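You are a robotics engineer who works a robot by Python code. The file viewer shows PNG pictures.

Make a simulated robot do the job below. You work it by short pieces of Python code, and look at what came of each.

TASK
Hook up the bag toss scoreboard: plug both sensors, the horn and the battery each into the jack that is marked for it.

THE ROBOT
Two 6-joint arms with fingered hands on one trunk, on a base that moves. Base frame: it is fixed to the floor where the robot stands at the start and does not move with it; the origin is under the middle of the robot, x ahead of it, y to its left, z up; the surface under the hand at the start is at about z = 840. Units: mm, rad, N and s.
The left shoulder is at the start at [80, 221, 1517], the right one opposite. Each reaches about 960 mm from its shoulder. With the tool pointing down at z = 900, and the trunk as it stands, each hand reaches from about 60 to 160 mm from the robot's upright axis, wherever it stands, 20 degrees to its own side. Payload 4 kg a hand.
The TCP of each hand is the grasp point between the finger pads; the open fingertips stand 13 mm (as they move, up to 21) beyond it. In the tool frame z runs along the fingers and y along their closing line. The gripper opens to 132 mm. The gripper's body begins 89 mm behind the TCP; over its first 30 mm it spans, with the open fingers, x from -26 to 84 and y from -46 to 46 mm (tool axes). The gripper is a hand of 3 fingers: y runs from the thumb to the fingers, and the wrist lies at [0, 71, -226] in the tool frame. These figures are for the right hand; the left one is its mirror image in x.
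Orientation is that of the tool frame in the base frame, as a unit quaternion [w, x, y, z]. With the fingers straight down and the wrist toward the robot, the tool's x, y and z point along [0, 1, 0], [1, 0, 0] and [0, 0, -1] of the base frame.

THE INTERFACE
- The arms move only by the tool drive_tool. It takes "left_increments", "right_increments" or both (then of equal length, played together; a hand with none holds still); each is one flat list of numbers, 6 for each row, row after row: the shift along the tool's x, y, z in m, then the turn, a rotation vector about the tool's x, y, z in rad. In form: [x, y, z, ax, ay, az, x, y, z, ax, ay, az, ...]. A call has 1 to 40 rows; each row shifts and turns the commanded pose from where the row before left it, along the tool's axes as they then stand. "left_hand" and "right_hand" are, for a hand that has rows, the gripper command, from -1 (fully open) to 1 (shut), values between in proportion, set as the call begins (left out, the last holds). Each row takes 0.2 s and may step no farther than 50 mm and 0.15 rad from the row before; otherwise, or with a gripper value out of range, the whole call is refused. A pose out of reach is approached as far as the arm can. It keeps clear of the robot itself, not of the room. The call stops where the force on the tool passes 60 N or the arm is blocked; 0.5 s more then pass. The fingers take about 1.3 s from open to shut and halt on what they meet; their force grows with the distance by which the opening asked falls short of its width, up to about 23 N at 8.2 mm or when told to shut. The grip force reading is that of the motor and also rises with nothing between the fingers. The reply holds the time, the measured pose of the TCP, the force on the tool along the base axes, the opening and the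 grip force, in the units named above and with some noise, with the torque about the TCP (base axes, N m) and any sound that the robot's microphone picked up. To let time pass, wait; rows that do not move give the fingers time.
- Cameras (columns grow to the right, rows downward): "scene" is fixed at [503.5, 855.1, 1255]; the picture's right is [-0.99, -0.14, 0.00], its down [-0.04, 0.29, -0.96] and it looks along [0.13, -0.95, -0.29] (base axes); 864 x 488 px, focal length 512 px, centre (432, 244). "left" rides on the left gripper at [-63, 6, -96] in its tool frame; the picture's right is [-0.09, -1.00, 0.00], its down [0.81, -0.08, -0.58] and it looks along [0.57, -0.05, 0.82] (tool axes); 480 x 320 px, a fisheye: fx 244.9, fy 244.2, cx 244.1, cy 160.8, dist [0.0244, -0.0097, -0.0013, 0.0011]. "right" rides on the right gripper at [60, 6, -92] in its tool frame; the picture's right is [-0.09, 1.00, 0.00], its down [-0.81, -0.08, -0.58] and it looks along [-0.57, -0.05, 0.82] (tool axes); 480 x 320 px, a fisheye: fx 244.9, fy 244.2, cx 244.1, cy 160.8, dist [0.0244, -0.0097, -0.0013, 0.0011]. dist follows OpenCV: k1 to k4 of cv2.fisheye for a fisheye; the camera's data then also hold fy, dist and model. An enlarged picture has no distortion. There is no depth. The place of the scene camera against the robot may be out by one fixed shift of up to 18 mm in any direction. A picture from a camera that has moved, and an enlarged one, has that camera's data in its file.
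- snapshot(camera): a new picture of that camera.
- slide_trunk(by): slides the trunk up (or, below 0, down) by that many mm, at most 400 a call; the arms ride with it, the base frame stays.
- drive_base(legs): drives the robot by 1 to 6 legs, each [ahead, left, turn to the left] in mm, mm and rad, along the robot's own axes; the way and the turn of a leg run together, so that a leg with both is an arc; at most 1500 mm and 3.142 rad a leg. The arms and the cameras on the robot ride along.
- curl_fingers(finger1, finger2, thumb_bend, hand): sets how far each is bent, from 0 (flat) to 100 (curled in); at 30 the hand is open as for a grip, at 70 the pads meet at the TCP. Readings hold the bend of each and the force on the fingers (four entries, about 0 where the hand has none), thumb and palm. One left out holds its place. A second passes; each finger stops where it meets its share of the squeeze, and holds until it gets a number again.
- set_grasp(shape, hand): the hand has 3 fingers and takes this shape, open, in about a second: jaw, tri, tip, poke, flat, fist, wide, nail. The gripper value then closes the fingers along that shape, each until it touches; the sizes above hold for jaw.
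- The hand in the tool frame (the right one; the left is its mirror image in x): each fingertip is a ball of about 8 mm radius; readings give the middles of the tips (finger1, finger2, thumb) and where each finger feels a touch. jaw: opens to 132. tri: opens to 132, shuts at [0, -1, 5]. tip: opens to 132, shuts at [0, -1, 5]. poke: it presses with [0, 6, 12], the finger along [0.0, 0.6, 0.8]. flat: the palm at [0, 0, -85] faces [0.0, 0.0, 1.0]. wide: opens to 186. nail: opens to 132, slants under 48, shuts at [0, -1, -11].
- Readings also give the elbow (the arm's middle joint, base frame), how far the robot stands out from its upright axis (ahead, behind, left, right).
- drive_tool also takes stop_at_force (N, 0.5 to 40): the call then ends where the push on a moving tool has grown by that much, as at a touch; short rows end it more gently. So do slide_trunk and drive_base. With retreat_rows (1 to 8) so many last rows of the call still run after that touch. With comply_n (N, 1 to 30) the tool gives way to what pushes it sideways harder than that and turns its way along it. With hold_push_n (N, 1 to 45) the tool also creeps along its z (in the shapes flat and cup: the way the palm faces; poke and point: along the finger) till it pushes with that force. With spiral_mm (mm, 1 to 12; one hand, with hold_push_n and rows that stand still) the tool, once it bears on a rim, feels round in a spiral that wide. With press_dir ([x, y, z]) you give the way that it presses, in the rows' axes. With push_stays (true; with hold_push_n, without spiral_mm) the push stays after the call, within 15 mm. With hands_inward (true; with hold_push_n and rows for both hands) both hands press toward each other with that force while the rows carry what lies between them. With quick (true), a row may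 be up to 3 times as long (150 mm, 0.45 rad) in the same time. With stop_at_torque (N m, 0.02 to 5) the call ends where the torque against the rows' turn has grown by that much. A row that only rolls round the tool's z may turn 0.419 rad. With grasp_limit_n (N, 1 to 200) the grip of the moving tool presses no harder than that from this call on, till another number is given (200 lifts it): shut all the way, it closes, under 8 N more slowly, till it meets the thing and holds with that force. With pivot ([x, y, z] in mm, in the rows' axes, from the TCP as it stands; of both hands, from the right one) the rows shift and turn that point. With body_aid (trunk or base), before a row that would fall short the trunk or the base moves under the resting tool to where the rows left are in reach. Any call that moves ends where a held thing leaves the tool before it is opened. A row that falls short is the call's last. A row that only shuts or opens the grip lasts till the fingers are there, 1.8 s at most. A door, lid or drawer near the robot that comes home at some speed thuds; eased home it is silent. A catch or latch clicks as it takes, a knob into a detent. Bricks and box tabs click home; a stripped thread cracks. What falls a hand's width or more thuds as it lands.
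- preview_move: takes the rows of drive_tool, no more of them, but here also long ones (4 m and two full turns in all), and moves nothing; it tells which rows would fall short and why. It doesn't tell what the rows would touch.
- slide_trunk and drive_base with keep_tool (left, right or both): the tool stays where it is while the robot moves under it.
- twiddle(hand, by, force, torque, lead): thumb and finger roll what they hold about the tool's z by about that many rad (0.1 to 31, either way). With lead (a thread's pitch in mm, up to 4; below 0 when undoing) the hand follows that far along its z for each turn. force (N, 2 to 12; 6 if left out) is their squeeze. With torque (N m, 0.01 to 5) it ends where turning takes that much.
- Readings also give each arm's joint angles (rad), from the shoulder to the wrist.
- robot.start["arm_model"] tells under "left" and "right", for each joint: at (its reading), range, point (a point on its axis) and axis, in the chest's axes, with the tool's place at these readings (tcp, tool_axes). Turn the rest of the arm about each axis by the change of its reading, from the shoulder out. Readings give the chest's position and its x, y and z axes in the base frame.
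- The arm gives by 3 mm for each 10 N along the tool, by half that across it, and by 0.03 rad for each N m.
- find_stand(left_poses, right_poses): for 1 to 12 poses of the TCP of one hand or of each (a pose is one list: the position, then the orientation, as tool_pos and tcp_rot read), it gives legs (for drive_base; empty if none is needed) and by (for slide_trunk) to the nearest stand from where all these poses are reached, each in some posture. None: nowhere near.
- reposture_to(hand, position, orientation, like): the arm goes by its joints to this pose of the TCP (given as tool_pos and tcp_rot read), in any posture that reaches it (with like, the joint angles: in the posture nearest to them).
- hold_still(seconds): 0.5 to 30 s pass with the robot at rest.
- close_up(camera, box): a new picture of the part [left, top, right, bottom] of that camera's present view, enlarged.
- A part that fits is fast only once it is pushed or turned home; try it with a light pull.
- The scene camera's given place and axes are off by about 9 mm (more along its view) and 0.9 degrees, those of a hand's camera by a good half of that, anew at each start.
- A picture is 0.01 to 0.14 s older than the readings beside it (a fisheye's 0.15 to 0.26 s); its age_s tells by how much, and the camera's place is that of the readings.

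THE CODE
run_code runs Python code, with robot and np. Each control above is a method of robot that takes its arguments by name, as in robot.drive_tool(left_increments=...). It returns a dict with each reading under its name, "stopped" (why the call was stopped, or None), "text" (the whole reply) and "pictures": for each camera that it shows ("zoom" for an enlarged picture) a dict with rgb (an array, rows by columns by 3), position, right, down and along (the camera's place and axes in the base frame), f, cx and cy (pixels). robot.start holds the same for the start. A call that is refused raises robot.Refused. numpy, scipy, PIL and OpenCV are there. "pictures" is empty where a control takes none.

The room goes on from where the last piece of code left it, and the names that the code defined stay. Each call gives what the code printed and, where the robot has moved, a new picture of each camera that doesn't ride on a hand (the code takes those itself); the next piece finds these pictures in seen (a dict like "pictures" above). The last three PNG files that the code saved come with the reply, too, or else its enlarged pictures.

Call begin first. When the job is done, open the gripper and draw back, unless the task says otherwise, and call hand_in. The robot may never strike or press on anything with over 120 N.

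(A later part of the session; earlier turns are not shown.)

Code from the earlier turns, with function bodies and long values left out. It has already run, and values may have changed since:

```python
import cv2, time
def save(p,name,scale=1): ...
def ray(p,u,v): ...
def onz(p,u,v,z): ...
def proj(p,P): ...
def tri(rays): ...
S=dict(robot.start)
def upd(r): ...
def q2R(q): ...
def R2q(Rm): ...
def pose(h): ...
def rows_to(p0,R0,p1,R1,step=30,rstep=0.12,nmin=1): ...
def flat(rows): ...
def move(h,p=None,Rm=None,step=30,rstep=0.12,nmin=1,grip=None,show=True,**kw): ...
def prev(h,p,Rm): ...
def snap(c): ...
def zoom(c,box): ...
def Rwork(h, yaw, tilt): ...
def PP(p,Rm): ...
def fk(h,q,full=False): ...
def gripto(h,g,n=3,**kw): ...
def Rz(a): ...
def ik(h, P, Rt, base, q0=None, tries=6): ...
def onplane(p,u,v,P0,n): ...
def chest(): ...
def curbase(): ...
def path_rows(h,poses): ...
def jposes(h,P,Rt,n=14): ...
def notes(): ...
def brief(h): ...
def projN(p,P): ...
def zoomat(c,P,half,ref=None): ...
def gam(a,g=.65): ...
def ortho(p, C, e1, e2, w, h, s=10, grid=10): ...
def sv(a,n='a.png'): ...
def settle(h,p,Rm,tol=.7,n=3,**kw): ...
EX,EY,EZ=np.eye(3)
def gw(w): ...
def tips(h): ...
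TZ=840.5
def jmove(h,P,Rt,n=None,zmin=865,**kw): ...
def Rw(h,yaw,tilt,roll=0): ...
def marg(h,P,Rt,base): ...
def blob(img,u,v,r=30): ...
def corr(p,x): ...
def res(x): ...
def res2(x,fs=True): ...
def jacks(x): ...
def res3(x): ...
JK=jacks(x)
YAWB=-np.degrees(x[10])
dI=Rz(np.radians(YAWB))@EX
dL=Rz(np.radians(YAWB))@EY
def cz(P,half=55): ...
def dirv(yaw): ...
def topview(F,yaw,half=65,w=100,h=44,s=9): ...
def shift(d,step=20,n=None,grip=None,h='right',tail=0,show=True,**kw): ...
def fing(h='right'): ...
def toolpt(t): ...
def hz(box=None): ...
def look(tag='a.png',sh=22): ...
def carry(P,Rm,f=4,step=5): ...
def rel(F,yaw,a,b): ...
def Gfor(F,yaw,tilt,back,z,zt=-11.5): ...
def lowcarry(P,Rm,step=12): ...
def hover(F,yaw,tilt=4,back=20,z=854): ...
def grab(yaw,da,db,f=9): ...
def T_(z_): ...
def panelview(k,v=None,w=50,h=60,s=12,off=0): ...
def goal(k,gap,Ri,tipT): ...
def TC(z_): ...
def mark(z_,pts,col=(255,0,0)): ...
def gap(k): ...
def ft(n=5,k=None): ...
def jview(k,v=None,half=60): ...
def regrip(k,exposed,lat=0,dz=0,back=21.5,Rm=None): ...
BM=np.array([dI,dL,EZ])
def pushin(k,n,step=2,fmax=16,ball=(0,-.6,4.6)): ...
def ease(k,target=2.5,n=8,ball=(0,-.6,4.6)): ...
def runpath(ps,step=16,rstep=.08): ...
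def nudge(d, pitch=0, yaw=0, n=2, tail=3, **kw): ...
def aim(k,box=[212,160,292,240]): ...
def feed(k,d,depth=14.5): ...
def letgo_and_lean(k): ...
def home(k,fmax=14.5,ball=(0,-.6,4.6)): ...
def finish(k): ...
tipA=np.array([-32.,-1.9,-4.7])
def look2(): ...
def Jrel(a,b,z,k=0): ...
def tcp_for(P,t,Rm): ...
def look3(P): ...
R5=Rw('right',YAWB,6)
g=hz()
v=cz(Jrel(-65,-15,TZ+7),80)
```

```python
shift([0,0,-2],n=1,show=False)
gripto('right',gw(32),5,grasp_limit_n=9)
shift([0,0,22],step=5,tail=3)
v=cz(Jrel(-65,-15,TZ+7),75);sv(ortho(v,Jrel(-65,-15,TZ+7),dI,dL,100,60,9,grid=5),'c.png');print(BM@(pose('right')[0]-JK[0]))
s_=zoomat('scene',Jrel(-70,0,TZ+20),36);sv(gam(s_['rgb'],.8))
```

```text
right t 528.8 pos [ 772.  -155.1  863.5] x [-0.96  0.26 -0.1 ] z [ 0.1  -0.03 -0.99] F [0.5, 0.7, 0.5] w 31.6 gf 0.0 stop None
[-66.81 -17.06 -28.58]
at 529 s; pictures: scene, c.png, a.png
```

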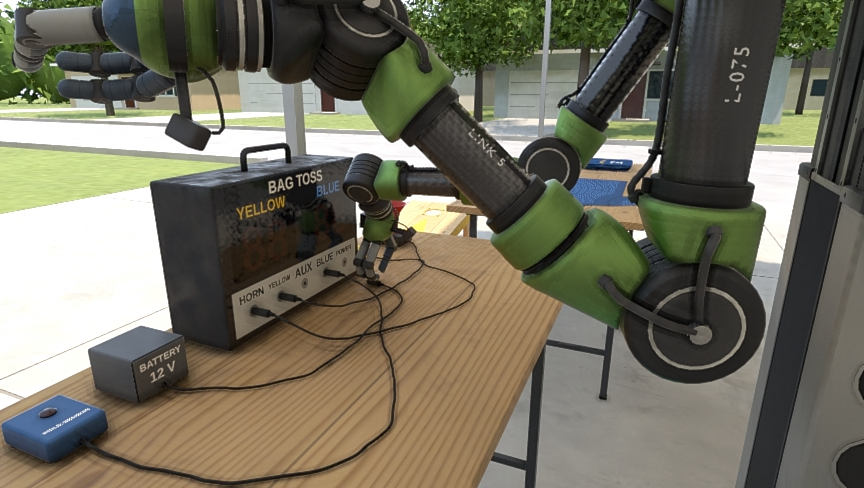

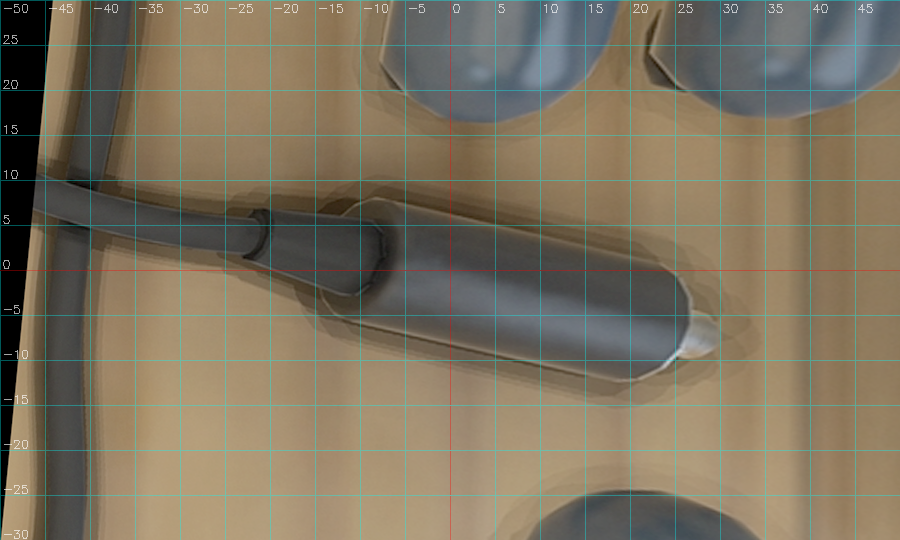

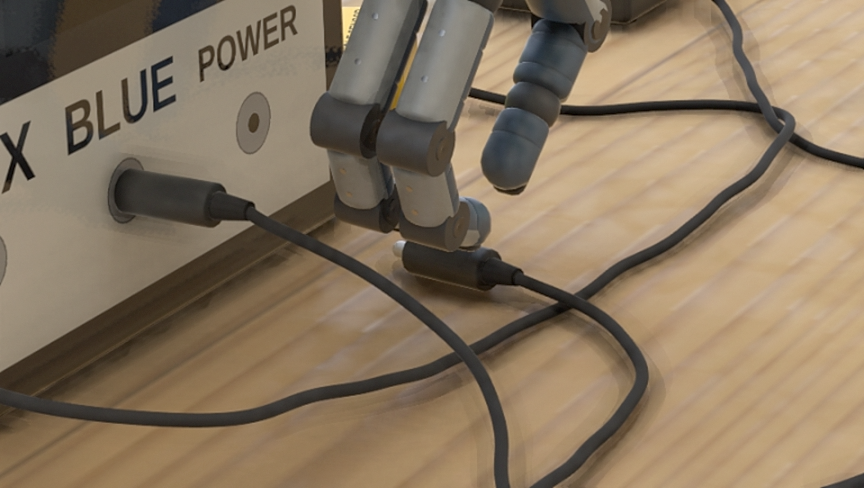

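```python
Fa=Jrel(-43.7,-20.9,TZ+7);ya=YAWB-13
hover(Fa,ya,tilt=4,back=19)
tipA=np.array([-29.,-1.5,-6.2]);tipT=tipA
Rr=Rw('right',YAWB,5.2,58);Rmid=Rw('right',YAWB-3,5,20)
wpF=[(goal(0,24,Rmid,tipA)-dL*14-EZ*14,Rmid),(goal(0,11,Rr,tipA),Rr)]
print(robot.preview_move(right_increments=flat(path_rows('right',wpF+[(goal(0,-12,Rr,tipA),Rr)])))['text'])
```

```text
right t 531.2 pos [ 777.8 -155.6  853.9] x [-0.88  0.48 -0.07] z [ 0.06 -0.03 -1.  ] F [0.8, 0.4, -0.1] w 25.7 gf 0.0 stop None
TCP rel -18.03174003661435 0.8521147365055106 yaw -28.485957795879944
every row is in reach
right fingertips at the last pose, as now bent (base frame): [[816.0, -137.0, 911.0], [838.0, -146.0, 912.0], [820.0, -165.0, 876.0]]
at 531 s; pictures: scene, c.png
```

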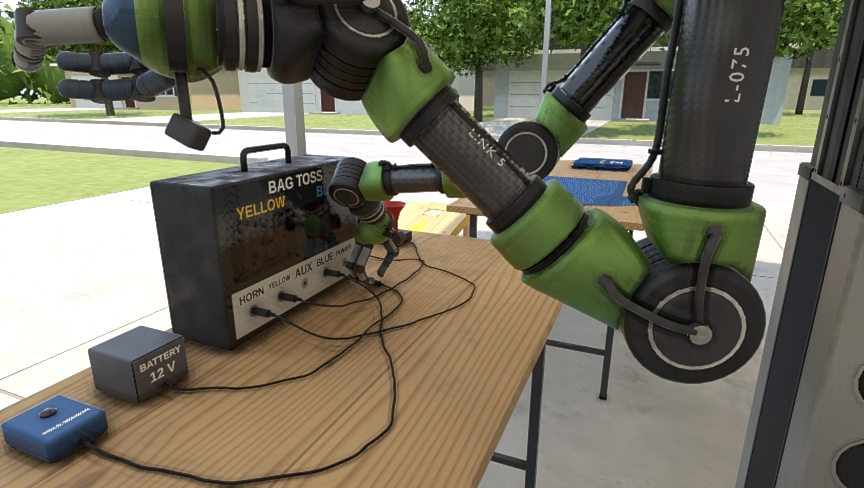

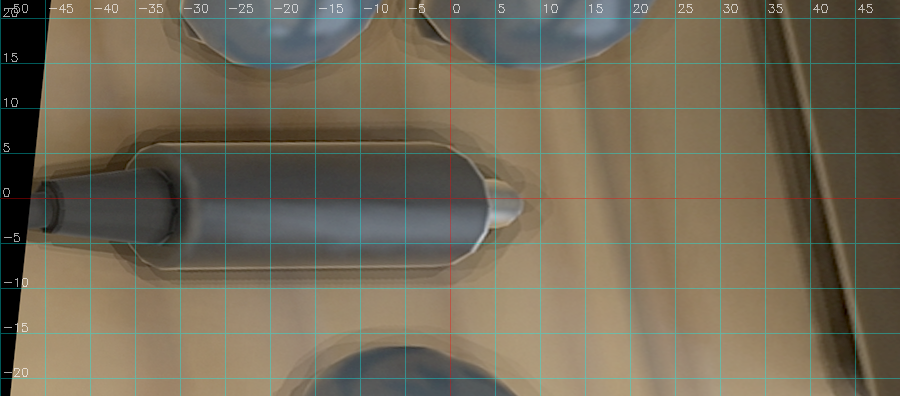

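```python
g0=grab(ya,.6,-.9)
tipA=np.array([-28.4,-1.5,-6.2]);tipT=tipA
p=pose('right')[0]
r=runpath([(p+[0,0,5],Rw('right',ya,4)),(p+[0,0,16],Rw('right',ya,4)),(goal(0,24,Rmid,tipA)-dL*14-EZ*12,Rmid),(goal(0,6,Rr,tipA)+EZ*.8-dL*.3,Rr)],step=12,rstep=.12)
upd(robot.hold_still(seconds=.5))
def look4():
    brief('right');fing();g1=hz([205,150,295,240]);print(BM@(toolpt(tipA)-JK[0]))
    sv(cv2.resize(mark(g1,[tipA,tipA+Rr.T@dI*5]),None,fx=2,fy=2,interpolation=cv2.INTER_CUBIC))
    s_=zoomat('scene',JK[0]-dI*22,20);sv(cv2.resize(gam(s_['rgb'],.8),None,fx=1.5,fy=1.5,interpolation=cv2.INTER_CUBIC),'b.png')
g1=hz();look4()
sv(np.hstack([mark(g0,[tipA]),mark(g1,[tipA])]),'c.png')
```

```text
right t 534.4 pos [ 778.7 -156.4  838. ] x [-0.88  0.48 -0.07] z [ 0.06 -0.03 -1.  ] F [0.3, 0.3, 0.7] w 25.8 gf 0.0 stop stopped in row 9 (right hand): the force on the tool changed by as much as was asked; the commanded pose now lies on the row's line, as far along as the tool got
   >> stopped in row 9 (right hand): the force on the tool changed by as much as was asked; the commanded pose now lies on the row's line, as far along as the tool got
right t 537.4 pos [ 778.9 -157.4  837.8] x [-0.88  0.48 -0.07] z [ 0.06 -0.03 -1.  ] F [0.6, 0.6, 2.0] w 10.2 gf 8.6 stop None
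  tips [[11.4, 12.6, -10.5], [-12.0, 12.5, -10.8], [-0.2, -13.0, -12.9]] ff [4.2, 4.8, 0.0, 0.0, 9.8, 0.1] touch [[12.2, 7.2, -10.6], [-11.6, 6.4, -10.0], [1.3, -6.7, -9.9]] meanF [-1.14, 0.12, 3.47] T [-0.07, 0.0, -0.01]
right t 540.3 pos [ 810. -141.  890.] x [-0.94  0.33 -0.05] z [ 0.31  0.79 -0.53] F [0.8, 0.5, -0.1] w 9.8 gf 9.0 stop None
right t 540.8 pos [ 810.2 -140.9  889.7] x [-0.94  0.34 -0.04] z [ 0.31  0.79 -0.53] F [0.1, -0.4, -0.2] w 9.8 gf 9.5 stop None
  tips [[11.4, 12.6, -10.5], [-11.7, 13.1, -11.5], [-0.2, -13.0, -12.9]] ff [3.7, 3.6, 0.0, 0.0, 7.7, 0.0] touch [[11.7, 7.0, -10.7], [-11.5, 7.3, -8.9], [0.0, -6.9, -10.5]] meanF [-0.19, -0.08, 0.27] T [-0.01, 0.0, 0.01]
[-5.95 -1.5   0.92]
at 541 s; pictures: scene, a.png, b.png, c.png
```

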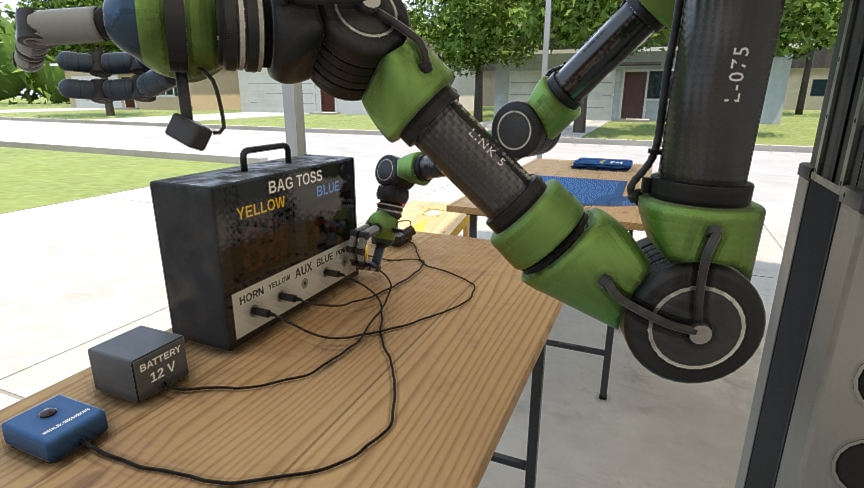

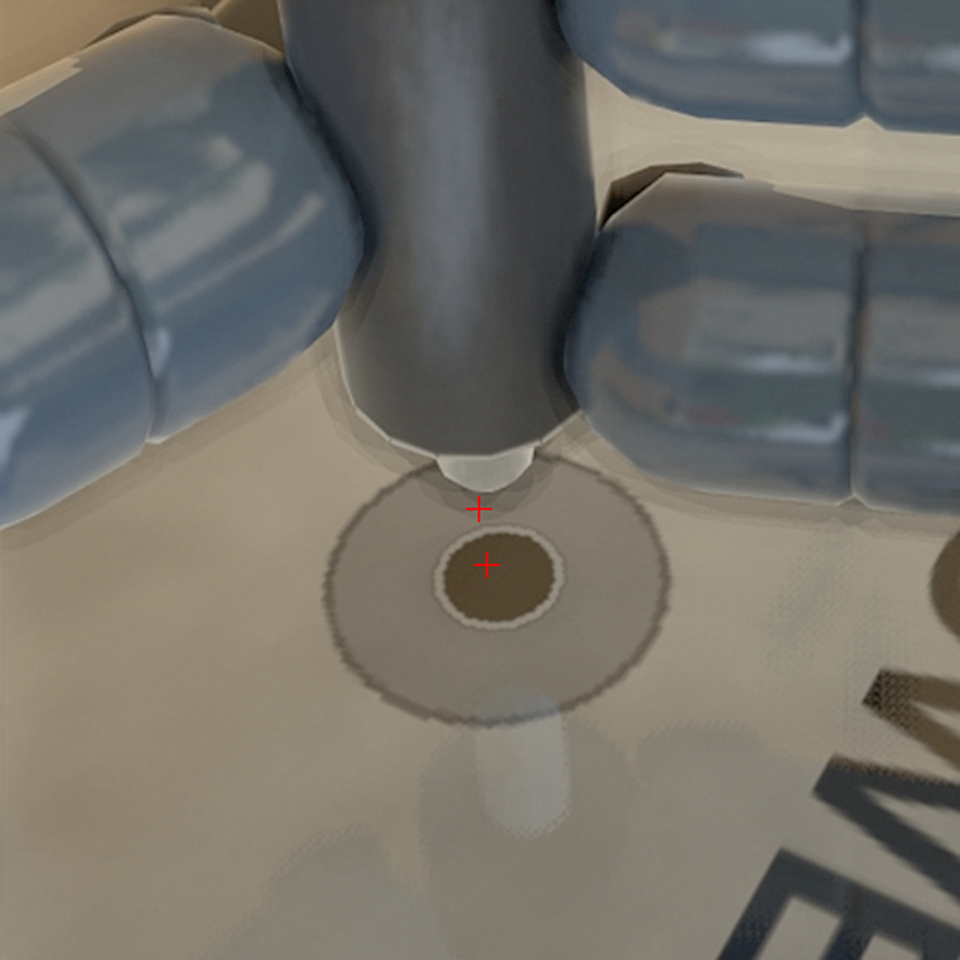

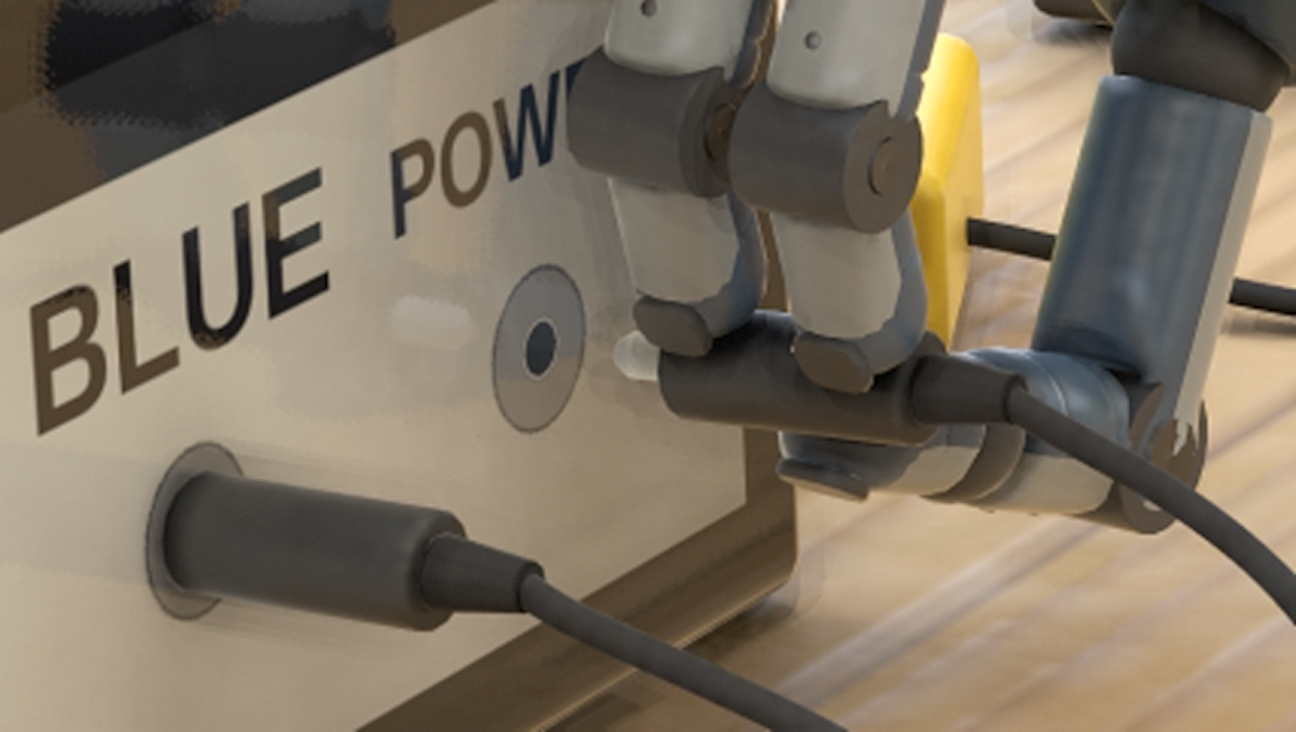

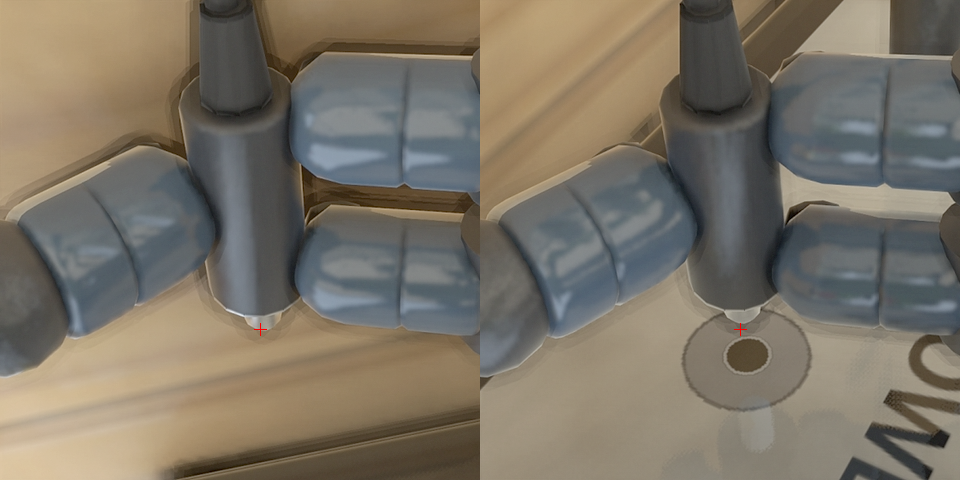

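```python
Rg=Rw('right',ya,4)
r=runpath([(goal(0,24,Rmid,tipA)-dL*14-EZ*12,Rmid),(p+[0,0,16],Rg),(p+[0,0,5],Rg)],step=12,rstep=.12)
shift([0,0,-7],step=.8,stop_at_force=2,show=False);print(pose('right')[0])
gripto('right',gw(22),5)
shift([0,0,2.5],n=1,show=False)
shift(-dirv(ya)*3,n=2,tail=3)
g=hz();sv(cv2.resize(np.hstack([mark(g0,[tipA]),mark(g,[tipA])]),None,fx=1.8,fy=1.8,interpolation=cv2.INTER_CUBIC))
```

```text
right t 543.7 pos [ 777.9 -155.4  841. ] x [-0.88  0.47 -0.07] z [ 0.06 -0.04 -1.  ] F [-0.2, 0.4, 0.4] w 9.8 gf 8.5 stop None
[ 777.  -155.5  838.5]
right t 549.2 pos [ 774.3 -154.4  841.5] x [-0.88  0.47 -0.07] z [ 0.06 -0.03 -1.  ] F [0.4, 0.5, 0.7] w 21.8 gf 0.0 stop None
at 549 s; pictures: scene, a.png
```

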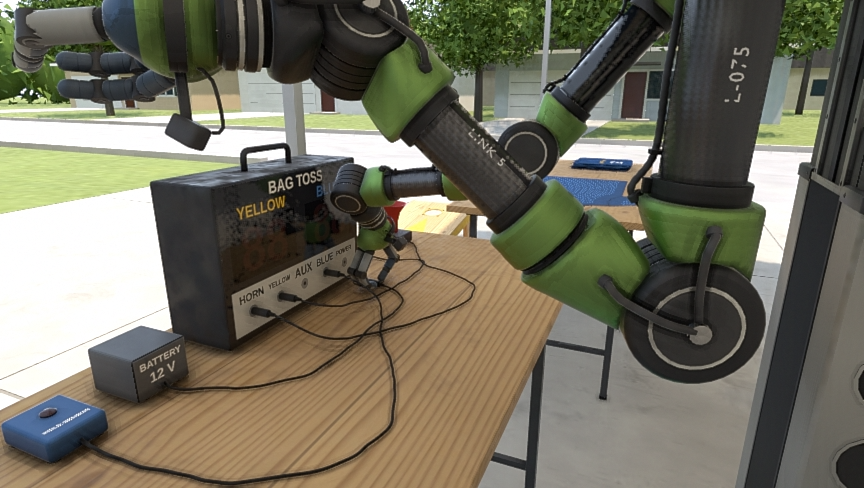

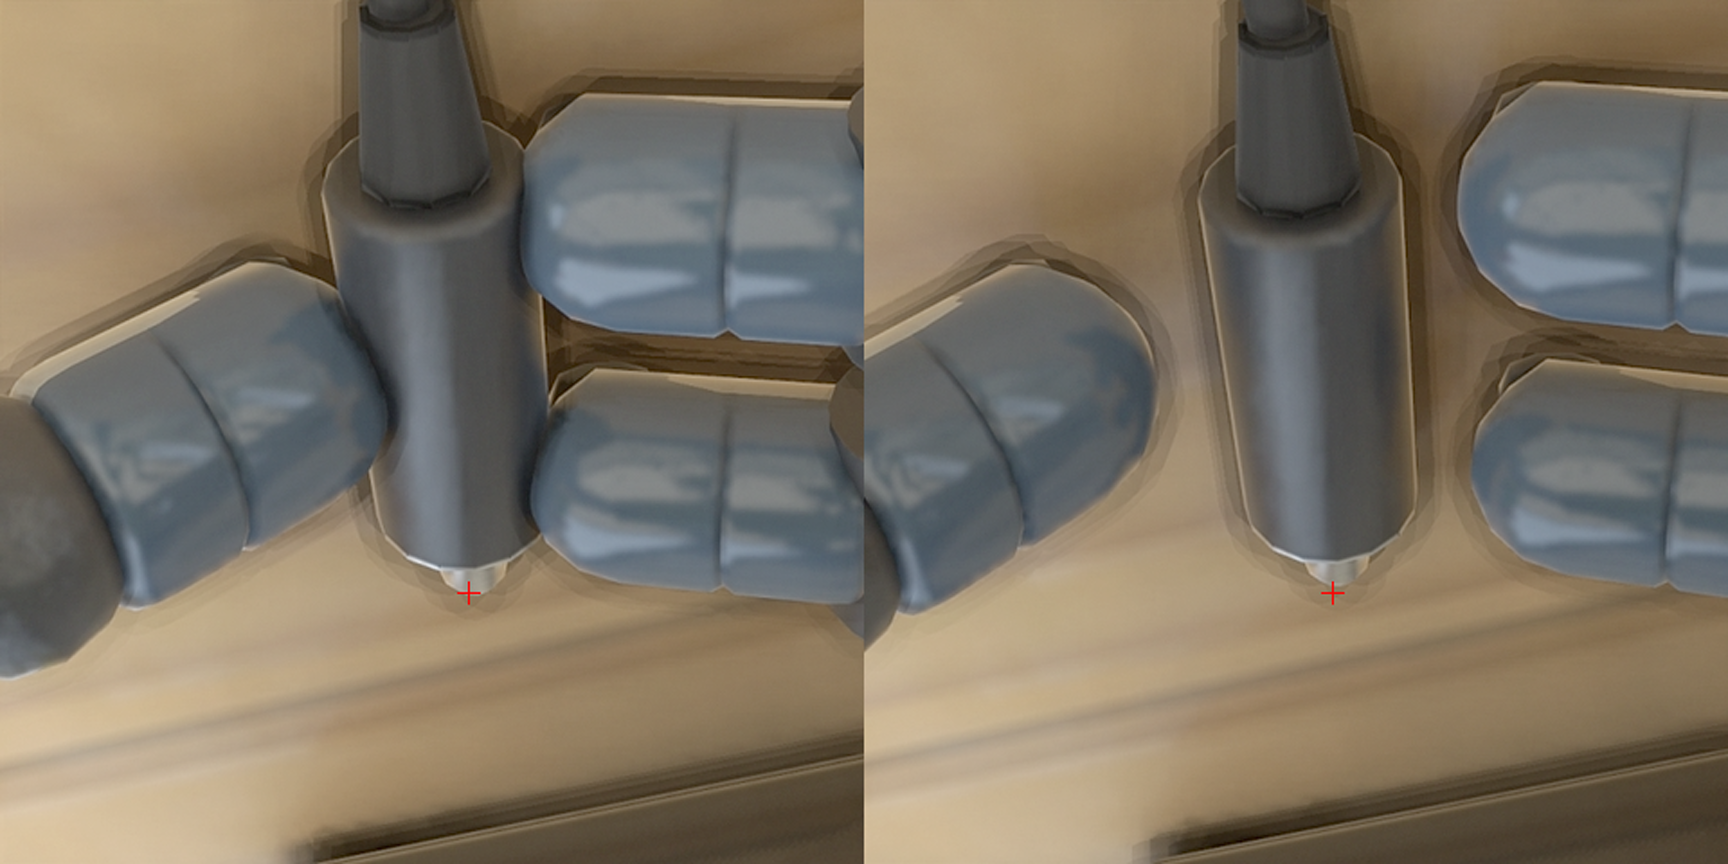

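```python
shift(rel(np.zeros(3),ya,-.4,.6),n=1,show=False)
shift([0,0,-7],step=.8,stop_at_force=2.5,show=False)
gripto('right',1,4,grasp_limit_n=9,hold_push_n=3);brief('right');fing();g0=hz()
tch=S['right_touch'];good=all(t is not None for t in tch) and tch[0][0]>9.8 and S['right_gripper_width']>9
print(good)
tipA=np.array([-27.6,-1.0,-5.6]);tipT=tipA
if good:
    p=pose('right')[0]
    r=runpath([(p+[0,0,5],Rg),(p+[0,0,16],Rg),(goal(0,24,Rmid,tipA)-dL*14-EZ*12,Rmid),(goal(0,5,Rr,tipA)+EZ*.3,Rr)],step=12,rstep=.12)
    upd(robot.hold_still(seconds=.5))
g1=hz();look4()
sv(np.hstack([mark(g0,[tipA]),mark(g1,[tipA])]),'c.png')
```

```text
right t 554.6 pos [ 774.4 -152.7  837.2] x [-0.88  0.47 -0.07] z [ 0.06 -0.04 -1.  ] F [-1.2, -0.6, 5.2] w 10.8 gf 8.6 stop None
  tips [[12.5, 13.2, -10.9], [-12.3, 11.7, -10.7], [-0.4, -13.0, -13.4]] ff [5.0, 3.7, 0.0, 0.1, 10.0, 0.0] touch [[11.1, 8.2, -9.5], [-11.7, 7.9, -9.8], [0.9, -8.2, -8.7]] meanF [-0.48, -0.4, 2.94] T [0.0, 0.03, -0.01]
True
right t 557.6 pos [ 812.8 -141.3  888.4] x [-0.94  0.34 -0.05] z [ 0.32  0.79 -0.52] F [-0.4, 0.8, -0.7] w 9.7 gf 9.2 stop None
right t 558.1 pos [ 813.1 -141.2  887.9] x [-0.94  0.34 -0.05] z [ 0.32  0.79 -0.52] F [0.0, 0.2, -0.4] w 10.2 gf 8.5 stop None
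  tips [[12.6, 11.8, -10.3], [-12.3, 11.7, -10.7], [0.2, -14.0, -12.8]] ff [3.6, 3.1, 0.0, 0.0, 7.0, 0.1] touch [[12.1, 5.9, -10.8], [-12.1, 6.3, -9.2], [0.1, -7.5, -11.1]] meanF [0.22, 0.12, -0.28] T [0.01, 0.05, -0.03]
[-3.87 -0.36 -0.7 ]
at 558 s; pictures: scene, a.png, b.png, c.png
```

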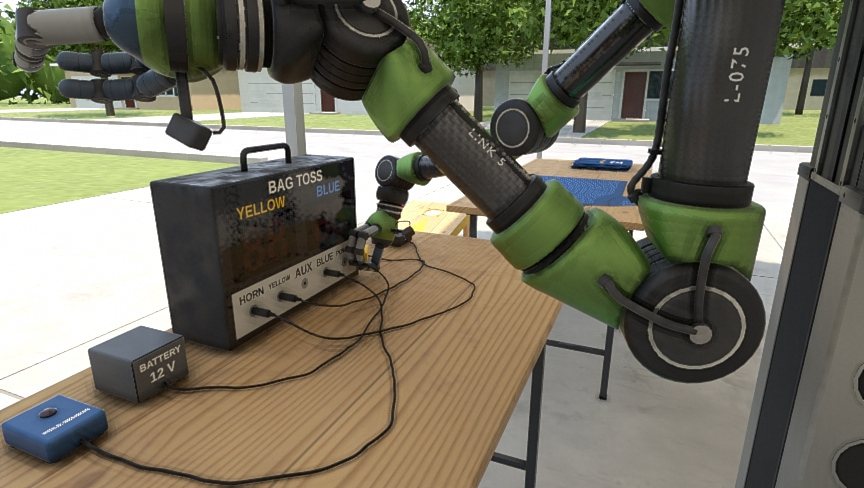

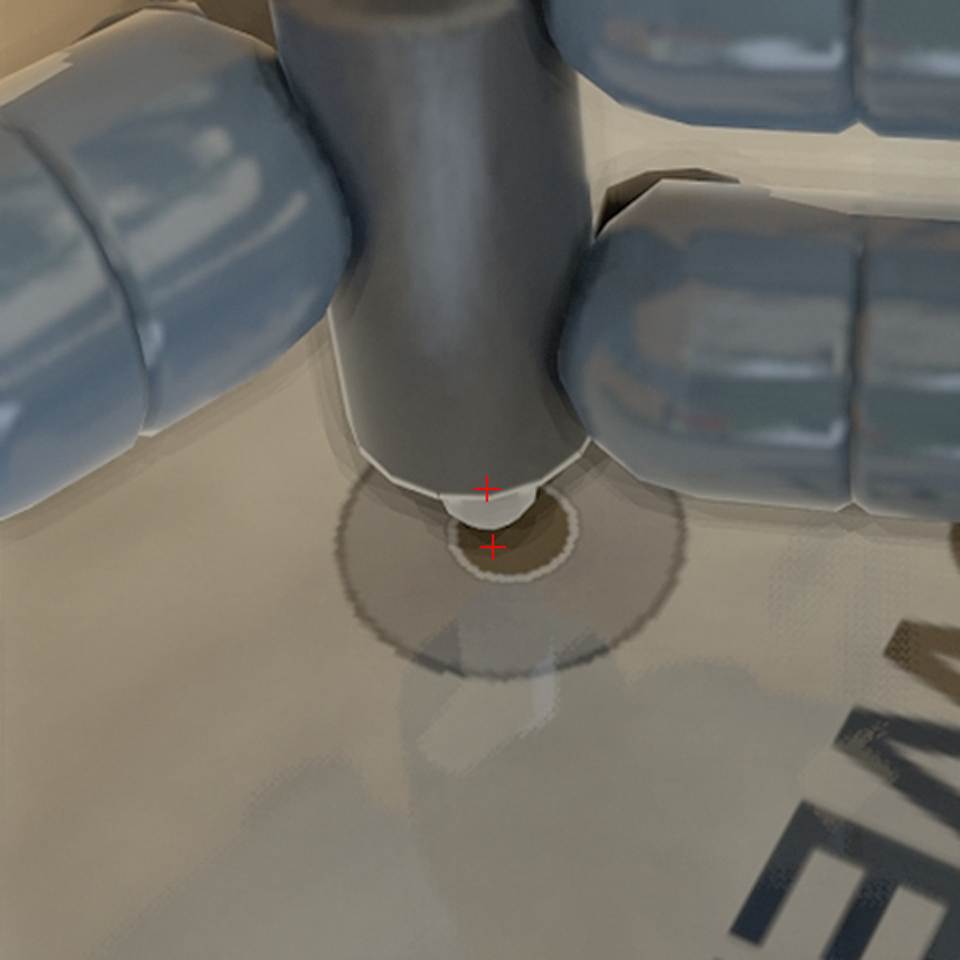

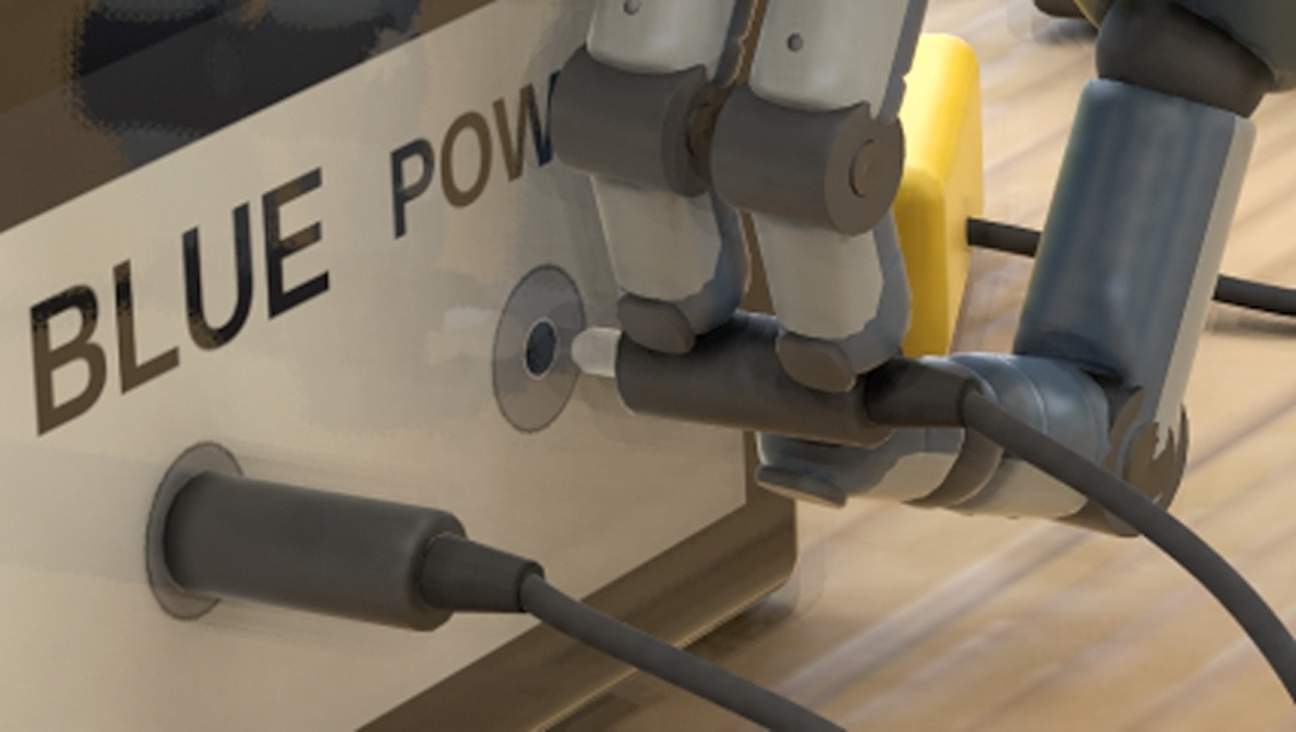

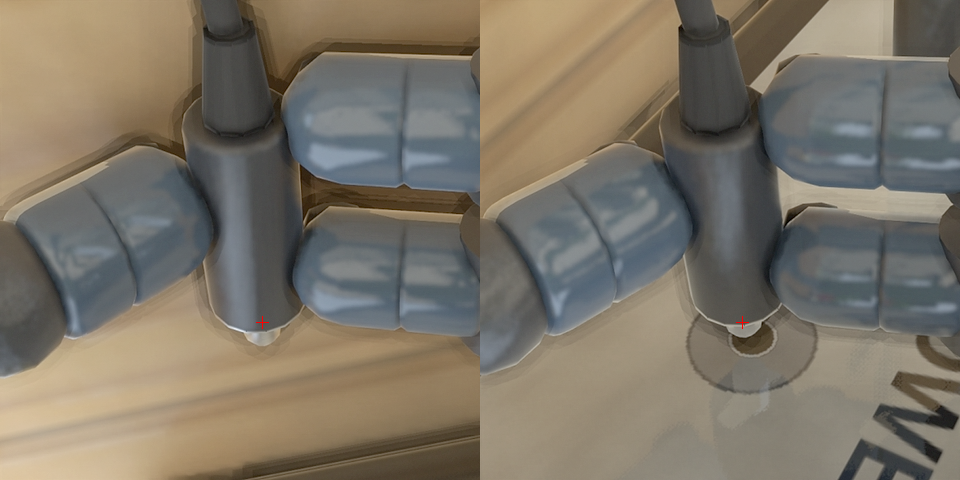

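```python
nudge([2,1.6,.1],n=1,tail=2)
look4()
```

```text
right t 559.0 pos [ 815.  -141.5  887.9] x [-0.94  0.34 -0.05] z [ 0.32  0.79 -0.52] F [-0.4, 0.0, 0.3] w 10.2 gf 8.5 stop None
right t 559.0 pos [ 815.  -141.5  887.9] x [-0.94  0.34 -0.05] z [ 0.32  0.79 -0.52] F [-0.4, 0.0, 0.3] w 10.2 gf 8.5 stop None
  tips [[12.6, 11.8, -10.3], [-12.3, 11.7, -10.7], [0.2, -14.0, -12.8]] ff [3.7, 3.0, 0.0, 0.0, 7.1, 0.1] touch [[12.0, 5.4, -11.6], [-10.9, 5.9, -9.4], [-1.0, -7.1, -10.7]] meanF [0.11, 0.15, -0.25] T [-0.01, 0.03, 0.0]
[-1.96 -0.15 -0.7 ]
at 559 s; pictures: scene, a.png, b.png
```

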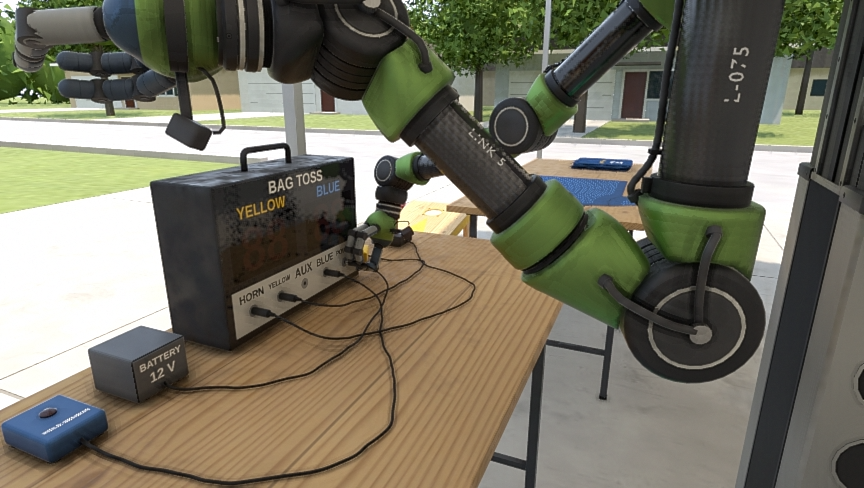

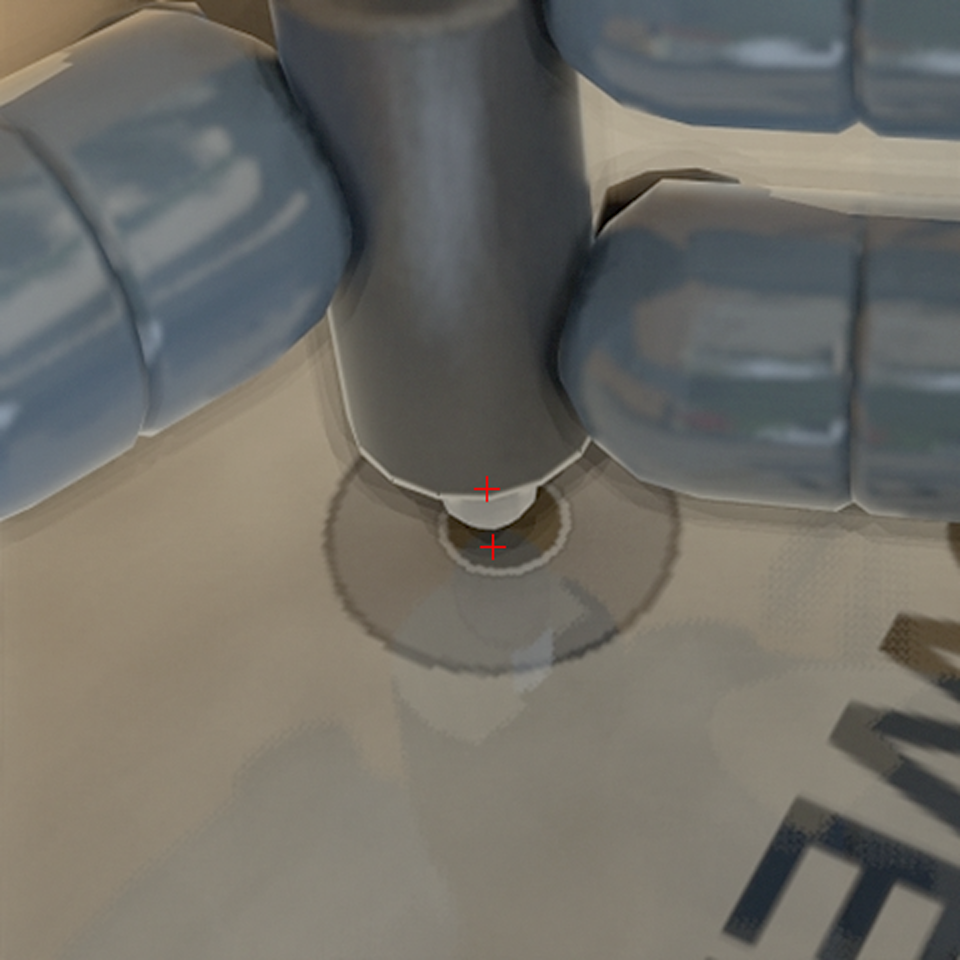

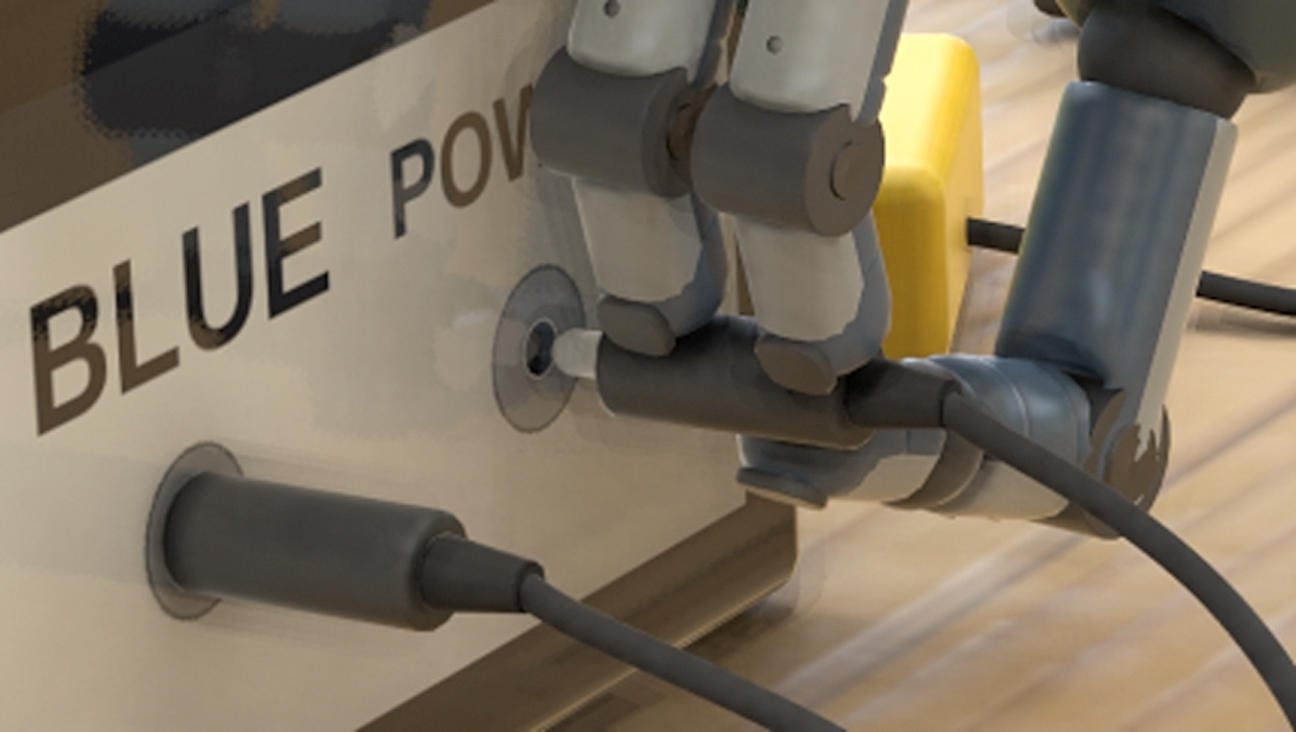

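```python
nudge([.3,.45,.6],n=1,tail=0)
r=shift(dI*6,step=1,stop_at_force=3);print(BM@(toolpt(tipA)-JK[0]),BM@np.array(S['right_force']))
look4()
```

```text
right t 559.6 pos [ 815.  -141.   888.2] x [-0.94  0.34 -0.05] z [ 0.32  0.79 -0.52] F [-0.1, 0.0, 0.2] w 10.2 gf 8.8 stop None
right t 561.6 pos [ 819.7 -142.4  888.2] x [-0.94  0.34 -0.05] z [ 0.32  0.79 -0.52] F [-1.4, 0.4, -0.7] w 9.9 gf 9.2 stop stopped in row 7 (right hand): the force on the tool changed by as much as was asked; the commanded pose now lies on the row's line, as far along as the tool got
   >> stopped in row 7 (right hand): the force on the tool changed by as much as was asked; the commanded pose now lies on the row's line, as far along as the tool got
[ 2.81  0.22 -0.4 ] [-1.46  0.02 -0.7 ]
right t 561.6 pos [ 819.7 -142.4  888.2] x [-0.94  0.34 -0.05] z [ 0.32  0.79 -0.52] F [-1.4, 0.4, -0.7] w 9.9 gf 9.2 stop stopped in row 7 (right hand): the force on the tool changed by as much as was asked; the commanded pose now lies on the row's line, as far along as the tool got
   >> stopped in row 7 (right hand): the force on the tool changed by as much as was asked; the commanded pose now lies on the row's line, as far along as the tool got
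  tips [[12.1, 13.2, -11.7], [-12.2, 11.9, -12.5], [0.2, -14.0, -12.8]] ff [3.5, 2.8, 0.0, 0.0, 6.6, 0.0] touch [[11.4, 5.0, -10.8], [-10.9, 6.0, -10.3], [0.2, -6.9, -10.8]] meanF None T [0.03, 0.0, 0.01]
[ 2.81  0.22 -0.4 ]
at 562 s; pictures: scene, a.png, b.png
```

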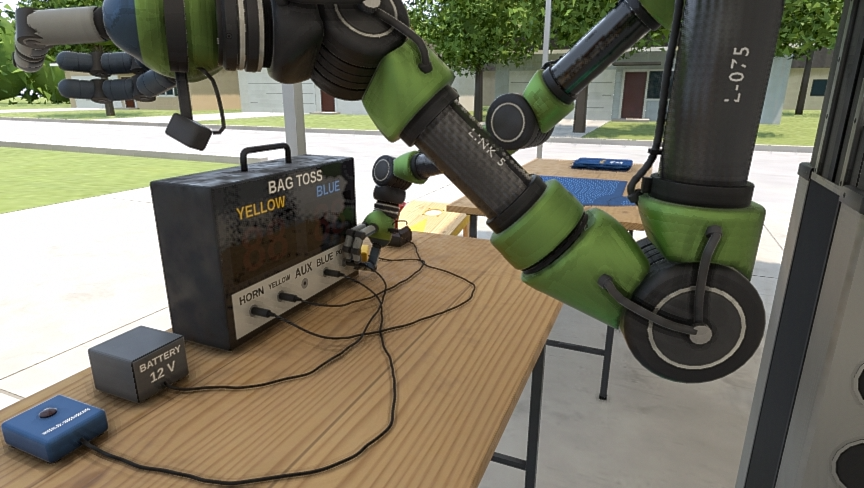

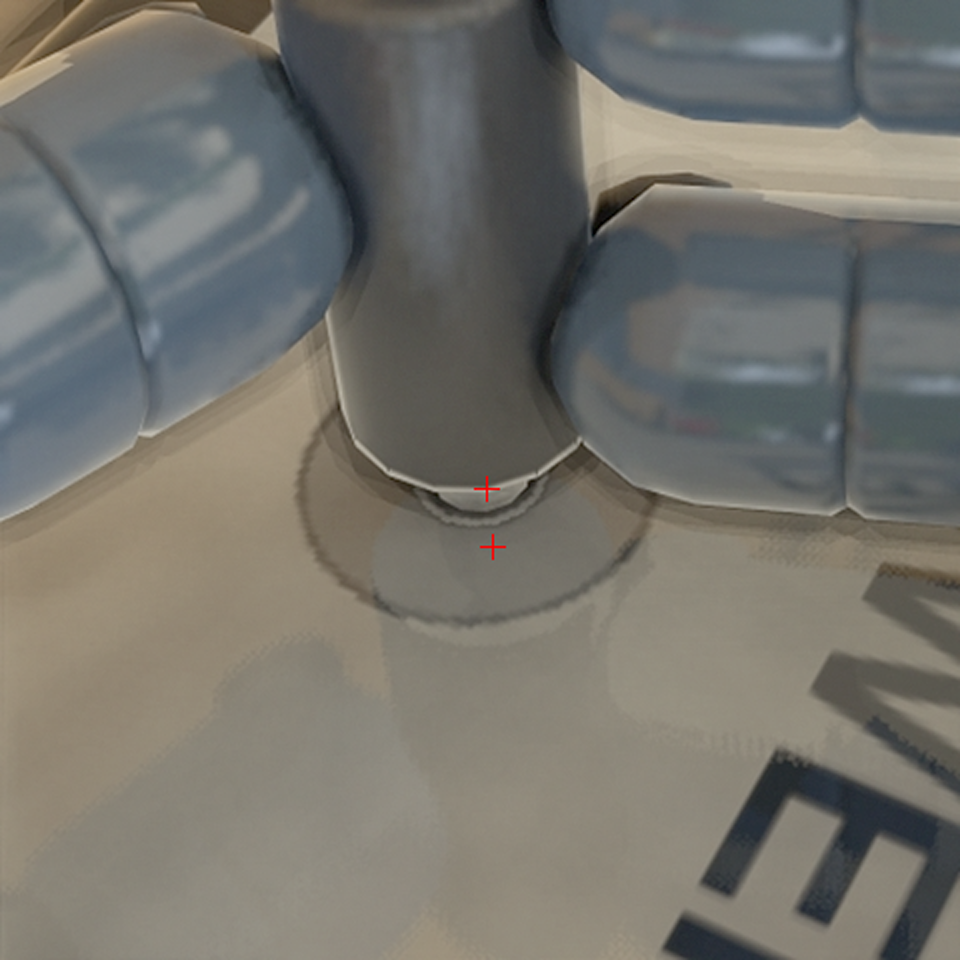

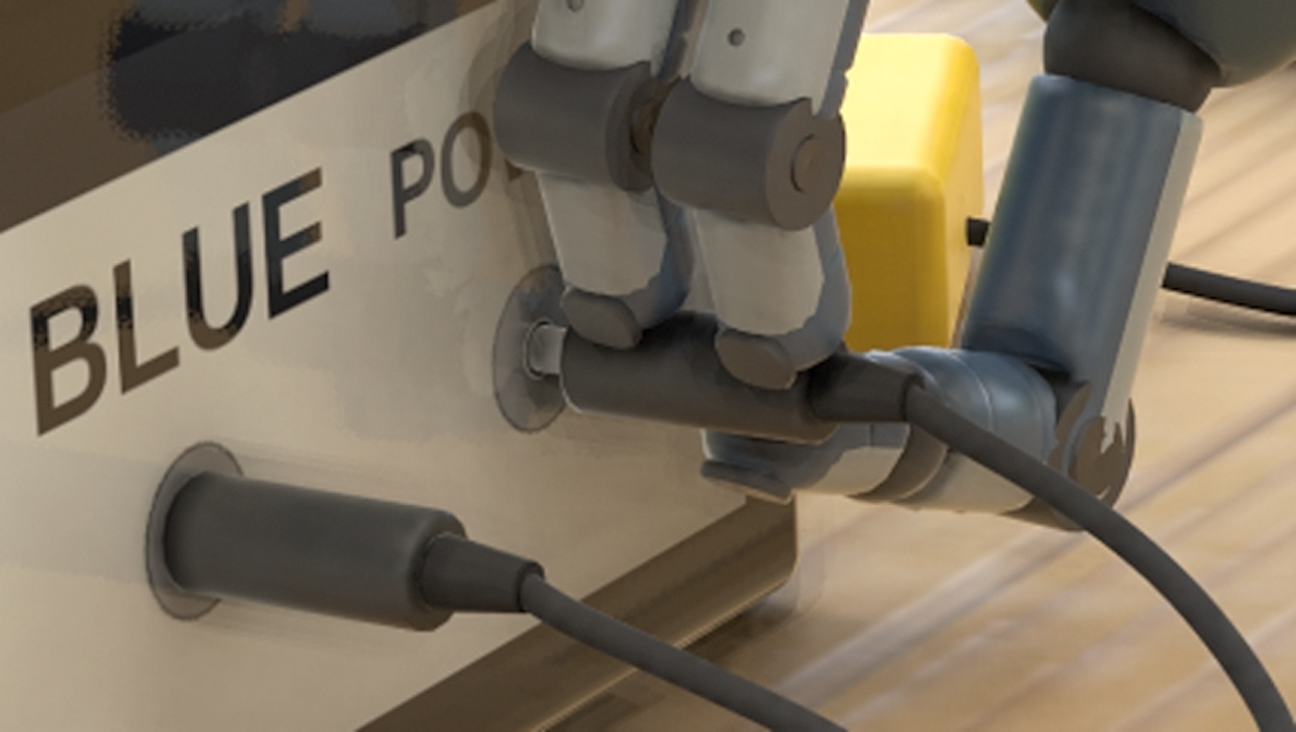

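```python
gripto('right',1,1,grasp_limit_n=17);print(S['right_gripper_width'],S['right_grip_force'])
for i in range(8):
    pushin(0,1,step=1.6,ball=tipA);fing()
    F=BM@np.array(S['right_mean force']);t=S.get('right_touch')
    if S['stopped'] or F[0]<-12.5 or gap(0)<-9.5 or 'snap' in S['text'] or S['right_gripper_width']<6.5 or t[1] is None or t[1][0]<-14:break
look4()
```

```text
8.8 17.1
[ 2.06  0.76 -0.45] F [-3.04  0.13 -1.43] T [ 0.05  0.04 -0.04] 8.7 17.0
  tips [[12.2, 12.3, -12.0], [-12.0, 11.9, -11.3], [0.0, -11.5, -13.0]] ff [8.1, 5.8, 0.0, 0.1, 15.2, 0.0] touch [[11.3, 7.0, -11.2], [-12.0, 6.2, -8.2], [-0.9, -7.7, -10.8]] meanF [-2.9, 0.92, -1.43] T [0.06, 0.03, -0.04]
[3.8  0.77 0.8 ] F [-5.21 -0.39 -1.37] T [ 0.    0.03 -0.06] 8.7 16.9
  tips [[12.2, 12.3, -12.0], [-12.0, 11.9, -11.3], [0.0, -11.5, -13.0]] ff [8.2, 5.8, 0.0, 0.0, 15.3, 0.0] touch [[11.4, 7.2, -11.4], [-12.3, 6.0, -8.3], [-0.2, -6.9, -10.9]] meanF [-5.13, 0.99, -1.37] T [0.01, 0.03, -0.06]
[4.83 1.57 0.3 ] F [-7.53 -0.84  0.01] T [ 0.03 -0.07 -0.09] 8.9 17.0
  tips [[12.2, 12.3, -12.0], [-12.3, 11.8, -11.2], [0.0, -11.5, -13.0]] ff [8.5, 6.4, 0.0, 0.0, 15.8, 0.0] touch [[12.5, 7.5, -11.1], [-12.7, 5.8, -8.6], [0.4, -6.9, -11.8]] meanF [-7.49, 1.17, 0.01] T [0.01, -0.08, -0.09]
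[ 4.16  0.97 -0.1 ] F [-9.79 -0.52 -0.24] T [ 0.03 -0.02 -0.08] 8.9 18.0
  tips [[12.2, 12.3, -12.0], [-12.4, 12.2, -10.7], [0.0, -11.5, -13.0]] ff [8.6, 7.0, 0.0, 0.0, 15.8, 0.0] touch [[11.8, 8.3, -10.7], [-13.0, 6.4, -8.0], [-0.2, -7.3, -11.1]] meanF [-9.58, 2.07, -0.24] T [0.02, -0.03, -0.08]
[ 6.16 -0.9  -0.69] F [-12.14  -0.09   1.08] T [-0.05 -0.07 -0.08] 8.9 17.3
  tips [[12.2, 12.3, -12.0], [-12.4, 12.2, -10.7], [0.0, -11.5, -13.0]] ff [8.4, 7.9, 0.0, 0.0, 15.3, 0.0] touch [[12.2, 7.6, -11.1], [-12.7, 6.6, -7.0], [0.1, -6.4, -10.7]] meanF [-11.74, 3.11, 1.08] T [-0.07, -0.05, -0.08]
[ 7.73  1.03 -0.16] F [-9.28 -0.25  0.92] T [ 0.02 -0.03 -0.08] 8.9 16.8
   >> heard: snap
  tips [[12.2, 12.3, -12.0], [-12.4, 12.2, -10.7], [0.0, -11.5, -13.0]] ff [8.3, 7.7, 0.0, 0.0, 15.4, 0.1] touch [[12.2, 6.8, -10.5], [-13.4, 5.7, -8.6], [0.0, -6.9, -11.4]] meanF [-9.02, 2.2, 0.92] T [0.01, -0.03, -0.08]
right t 570.3 pos [ 824.6 -143.   888.5] x [-0.94  0.34 -0.05] z [ 0.31  0.79 -0.53] F [-8.6, 1.5, 1.2] w 8.9 gf 16.8 stop None
   >> heard: snap
  tips [[12.2, 12.3, -12.0], [-12.4, 12.2, -10.7], [0.0, -11.5, -13.0]] ff [8.3, 7.7, 0.0, 0.0, 15.4, 0.1] touch [[12.2, 6.8, -10.5], [-13.4, 5.7, -8.6], [0.0, -6.9, -11.4]] meanF [-9.02, 2.2, 0.92] T [0.01, -0.03, -0.08]
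[ 7.73  1.03 -0.16]
at 570 s; pictures: scene, a.png, b.png
```

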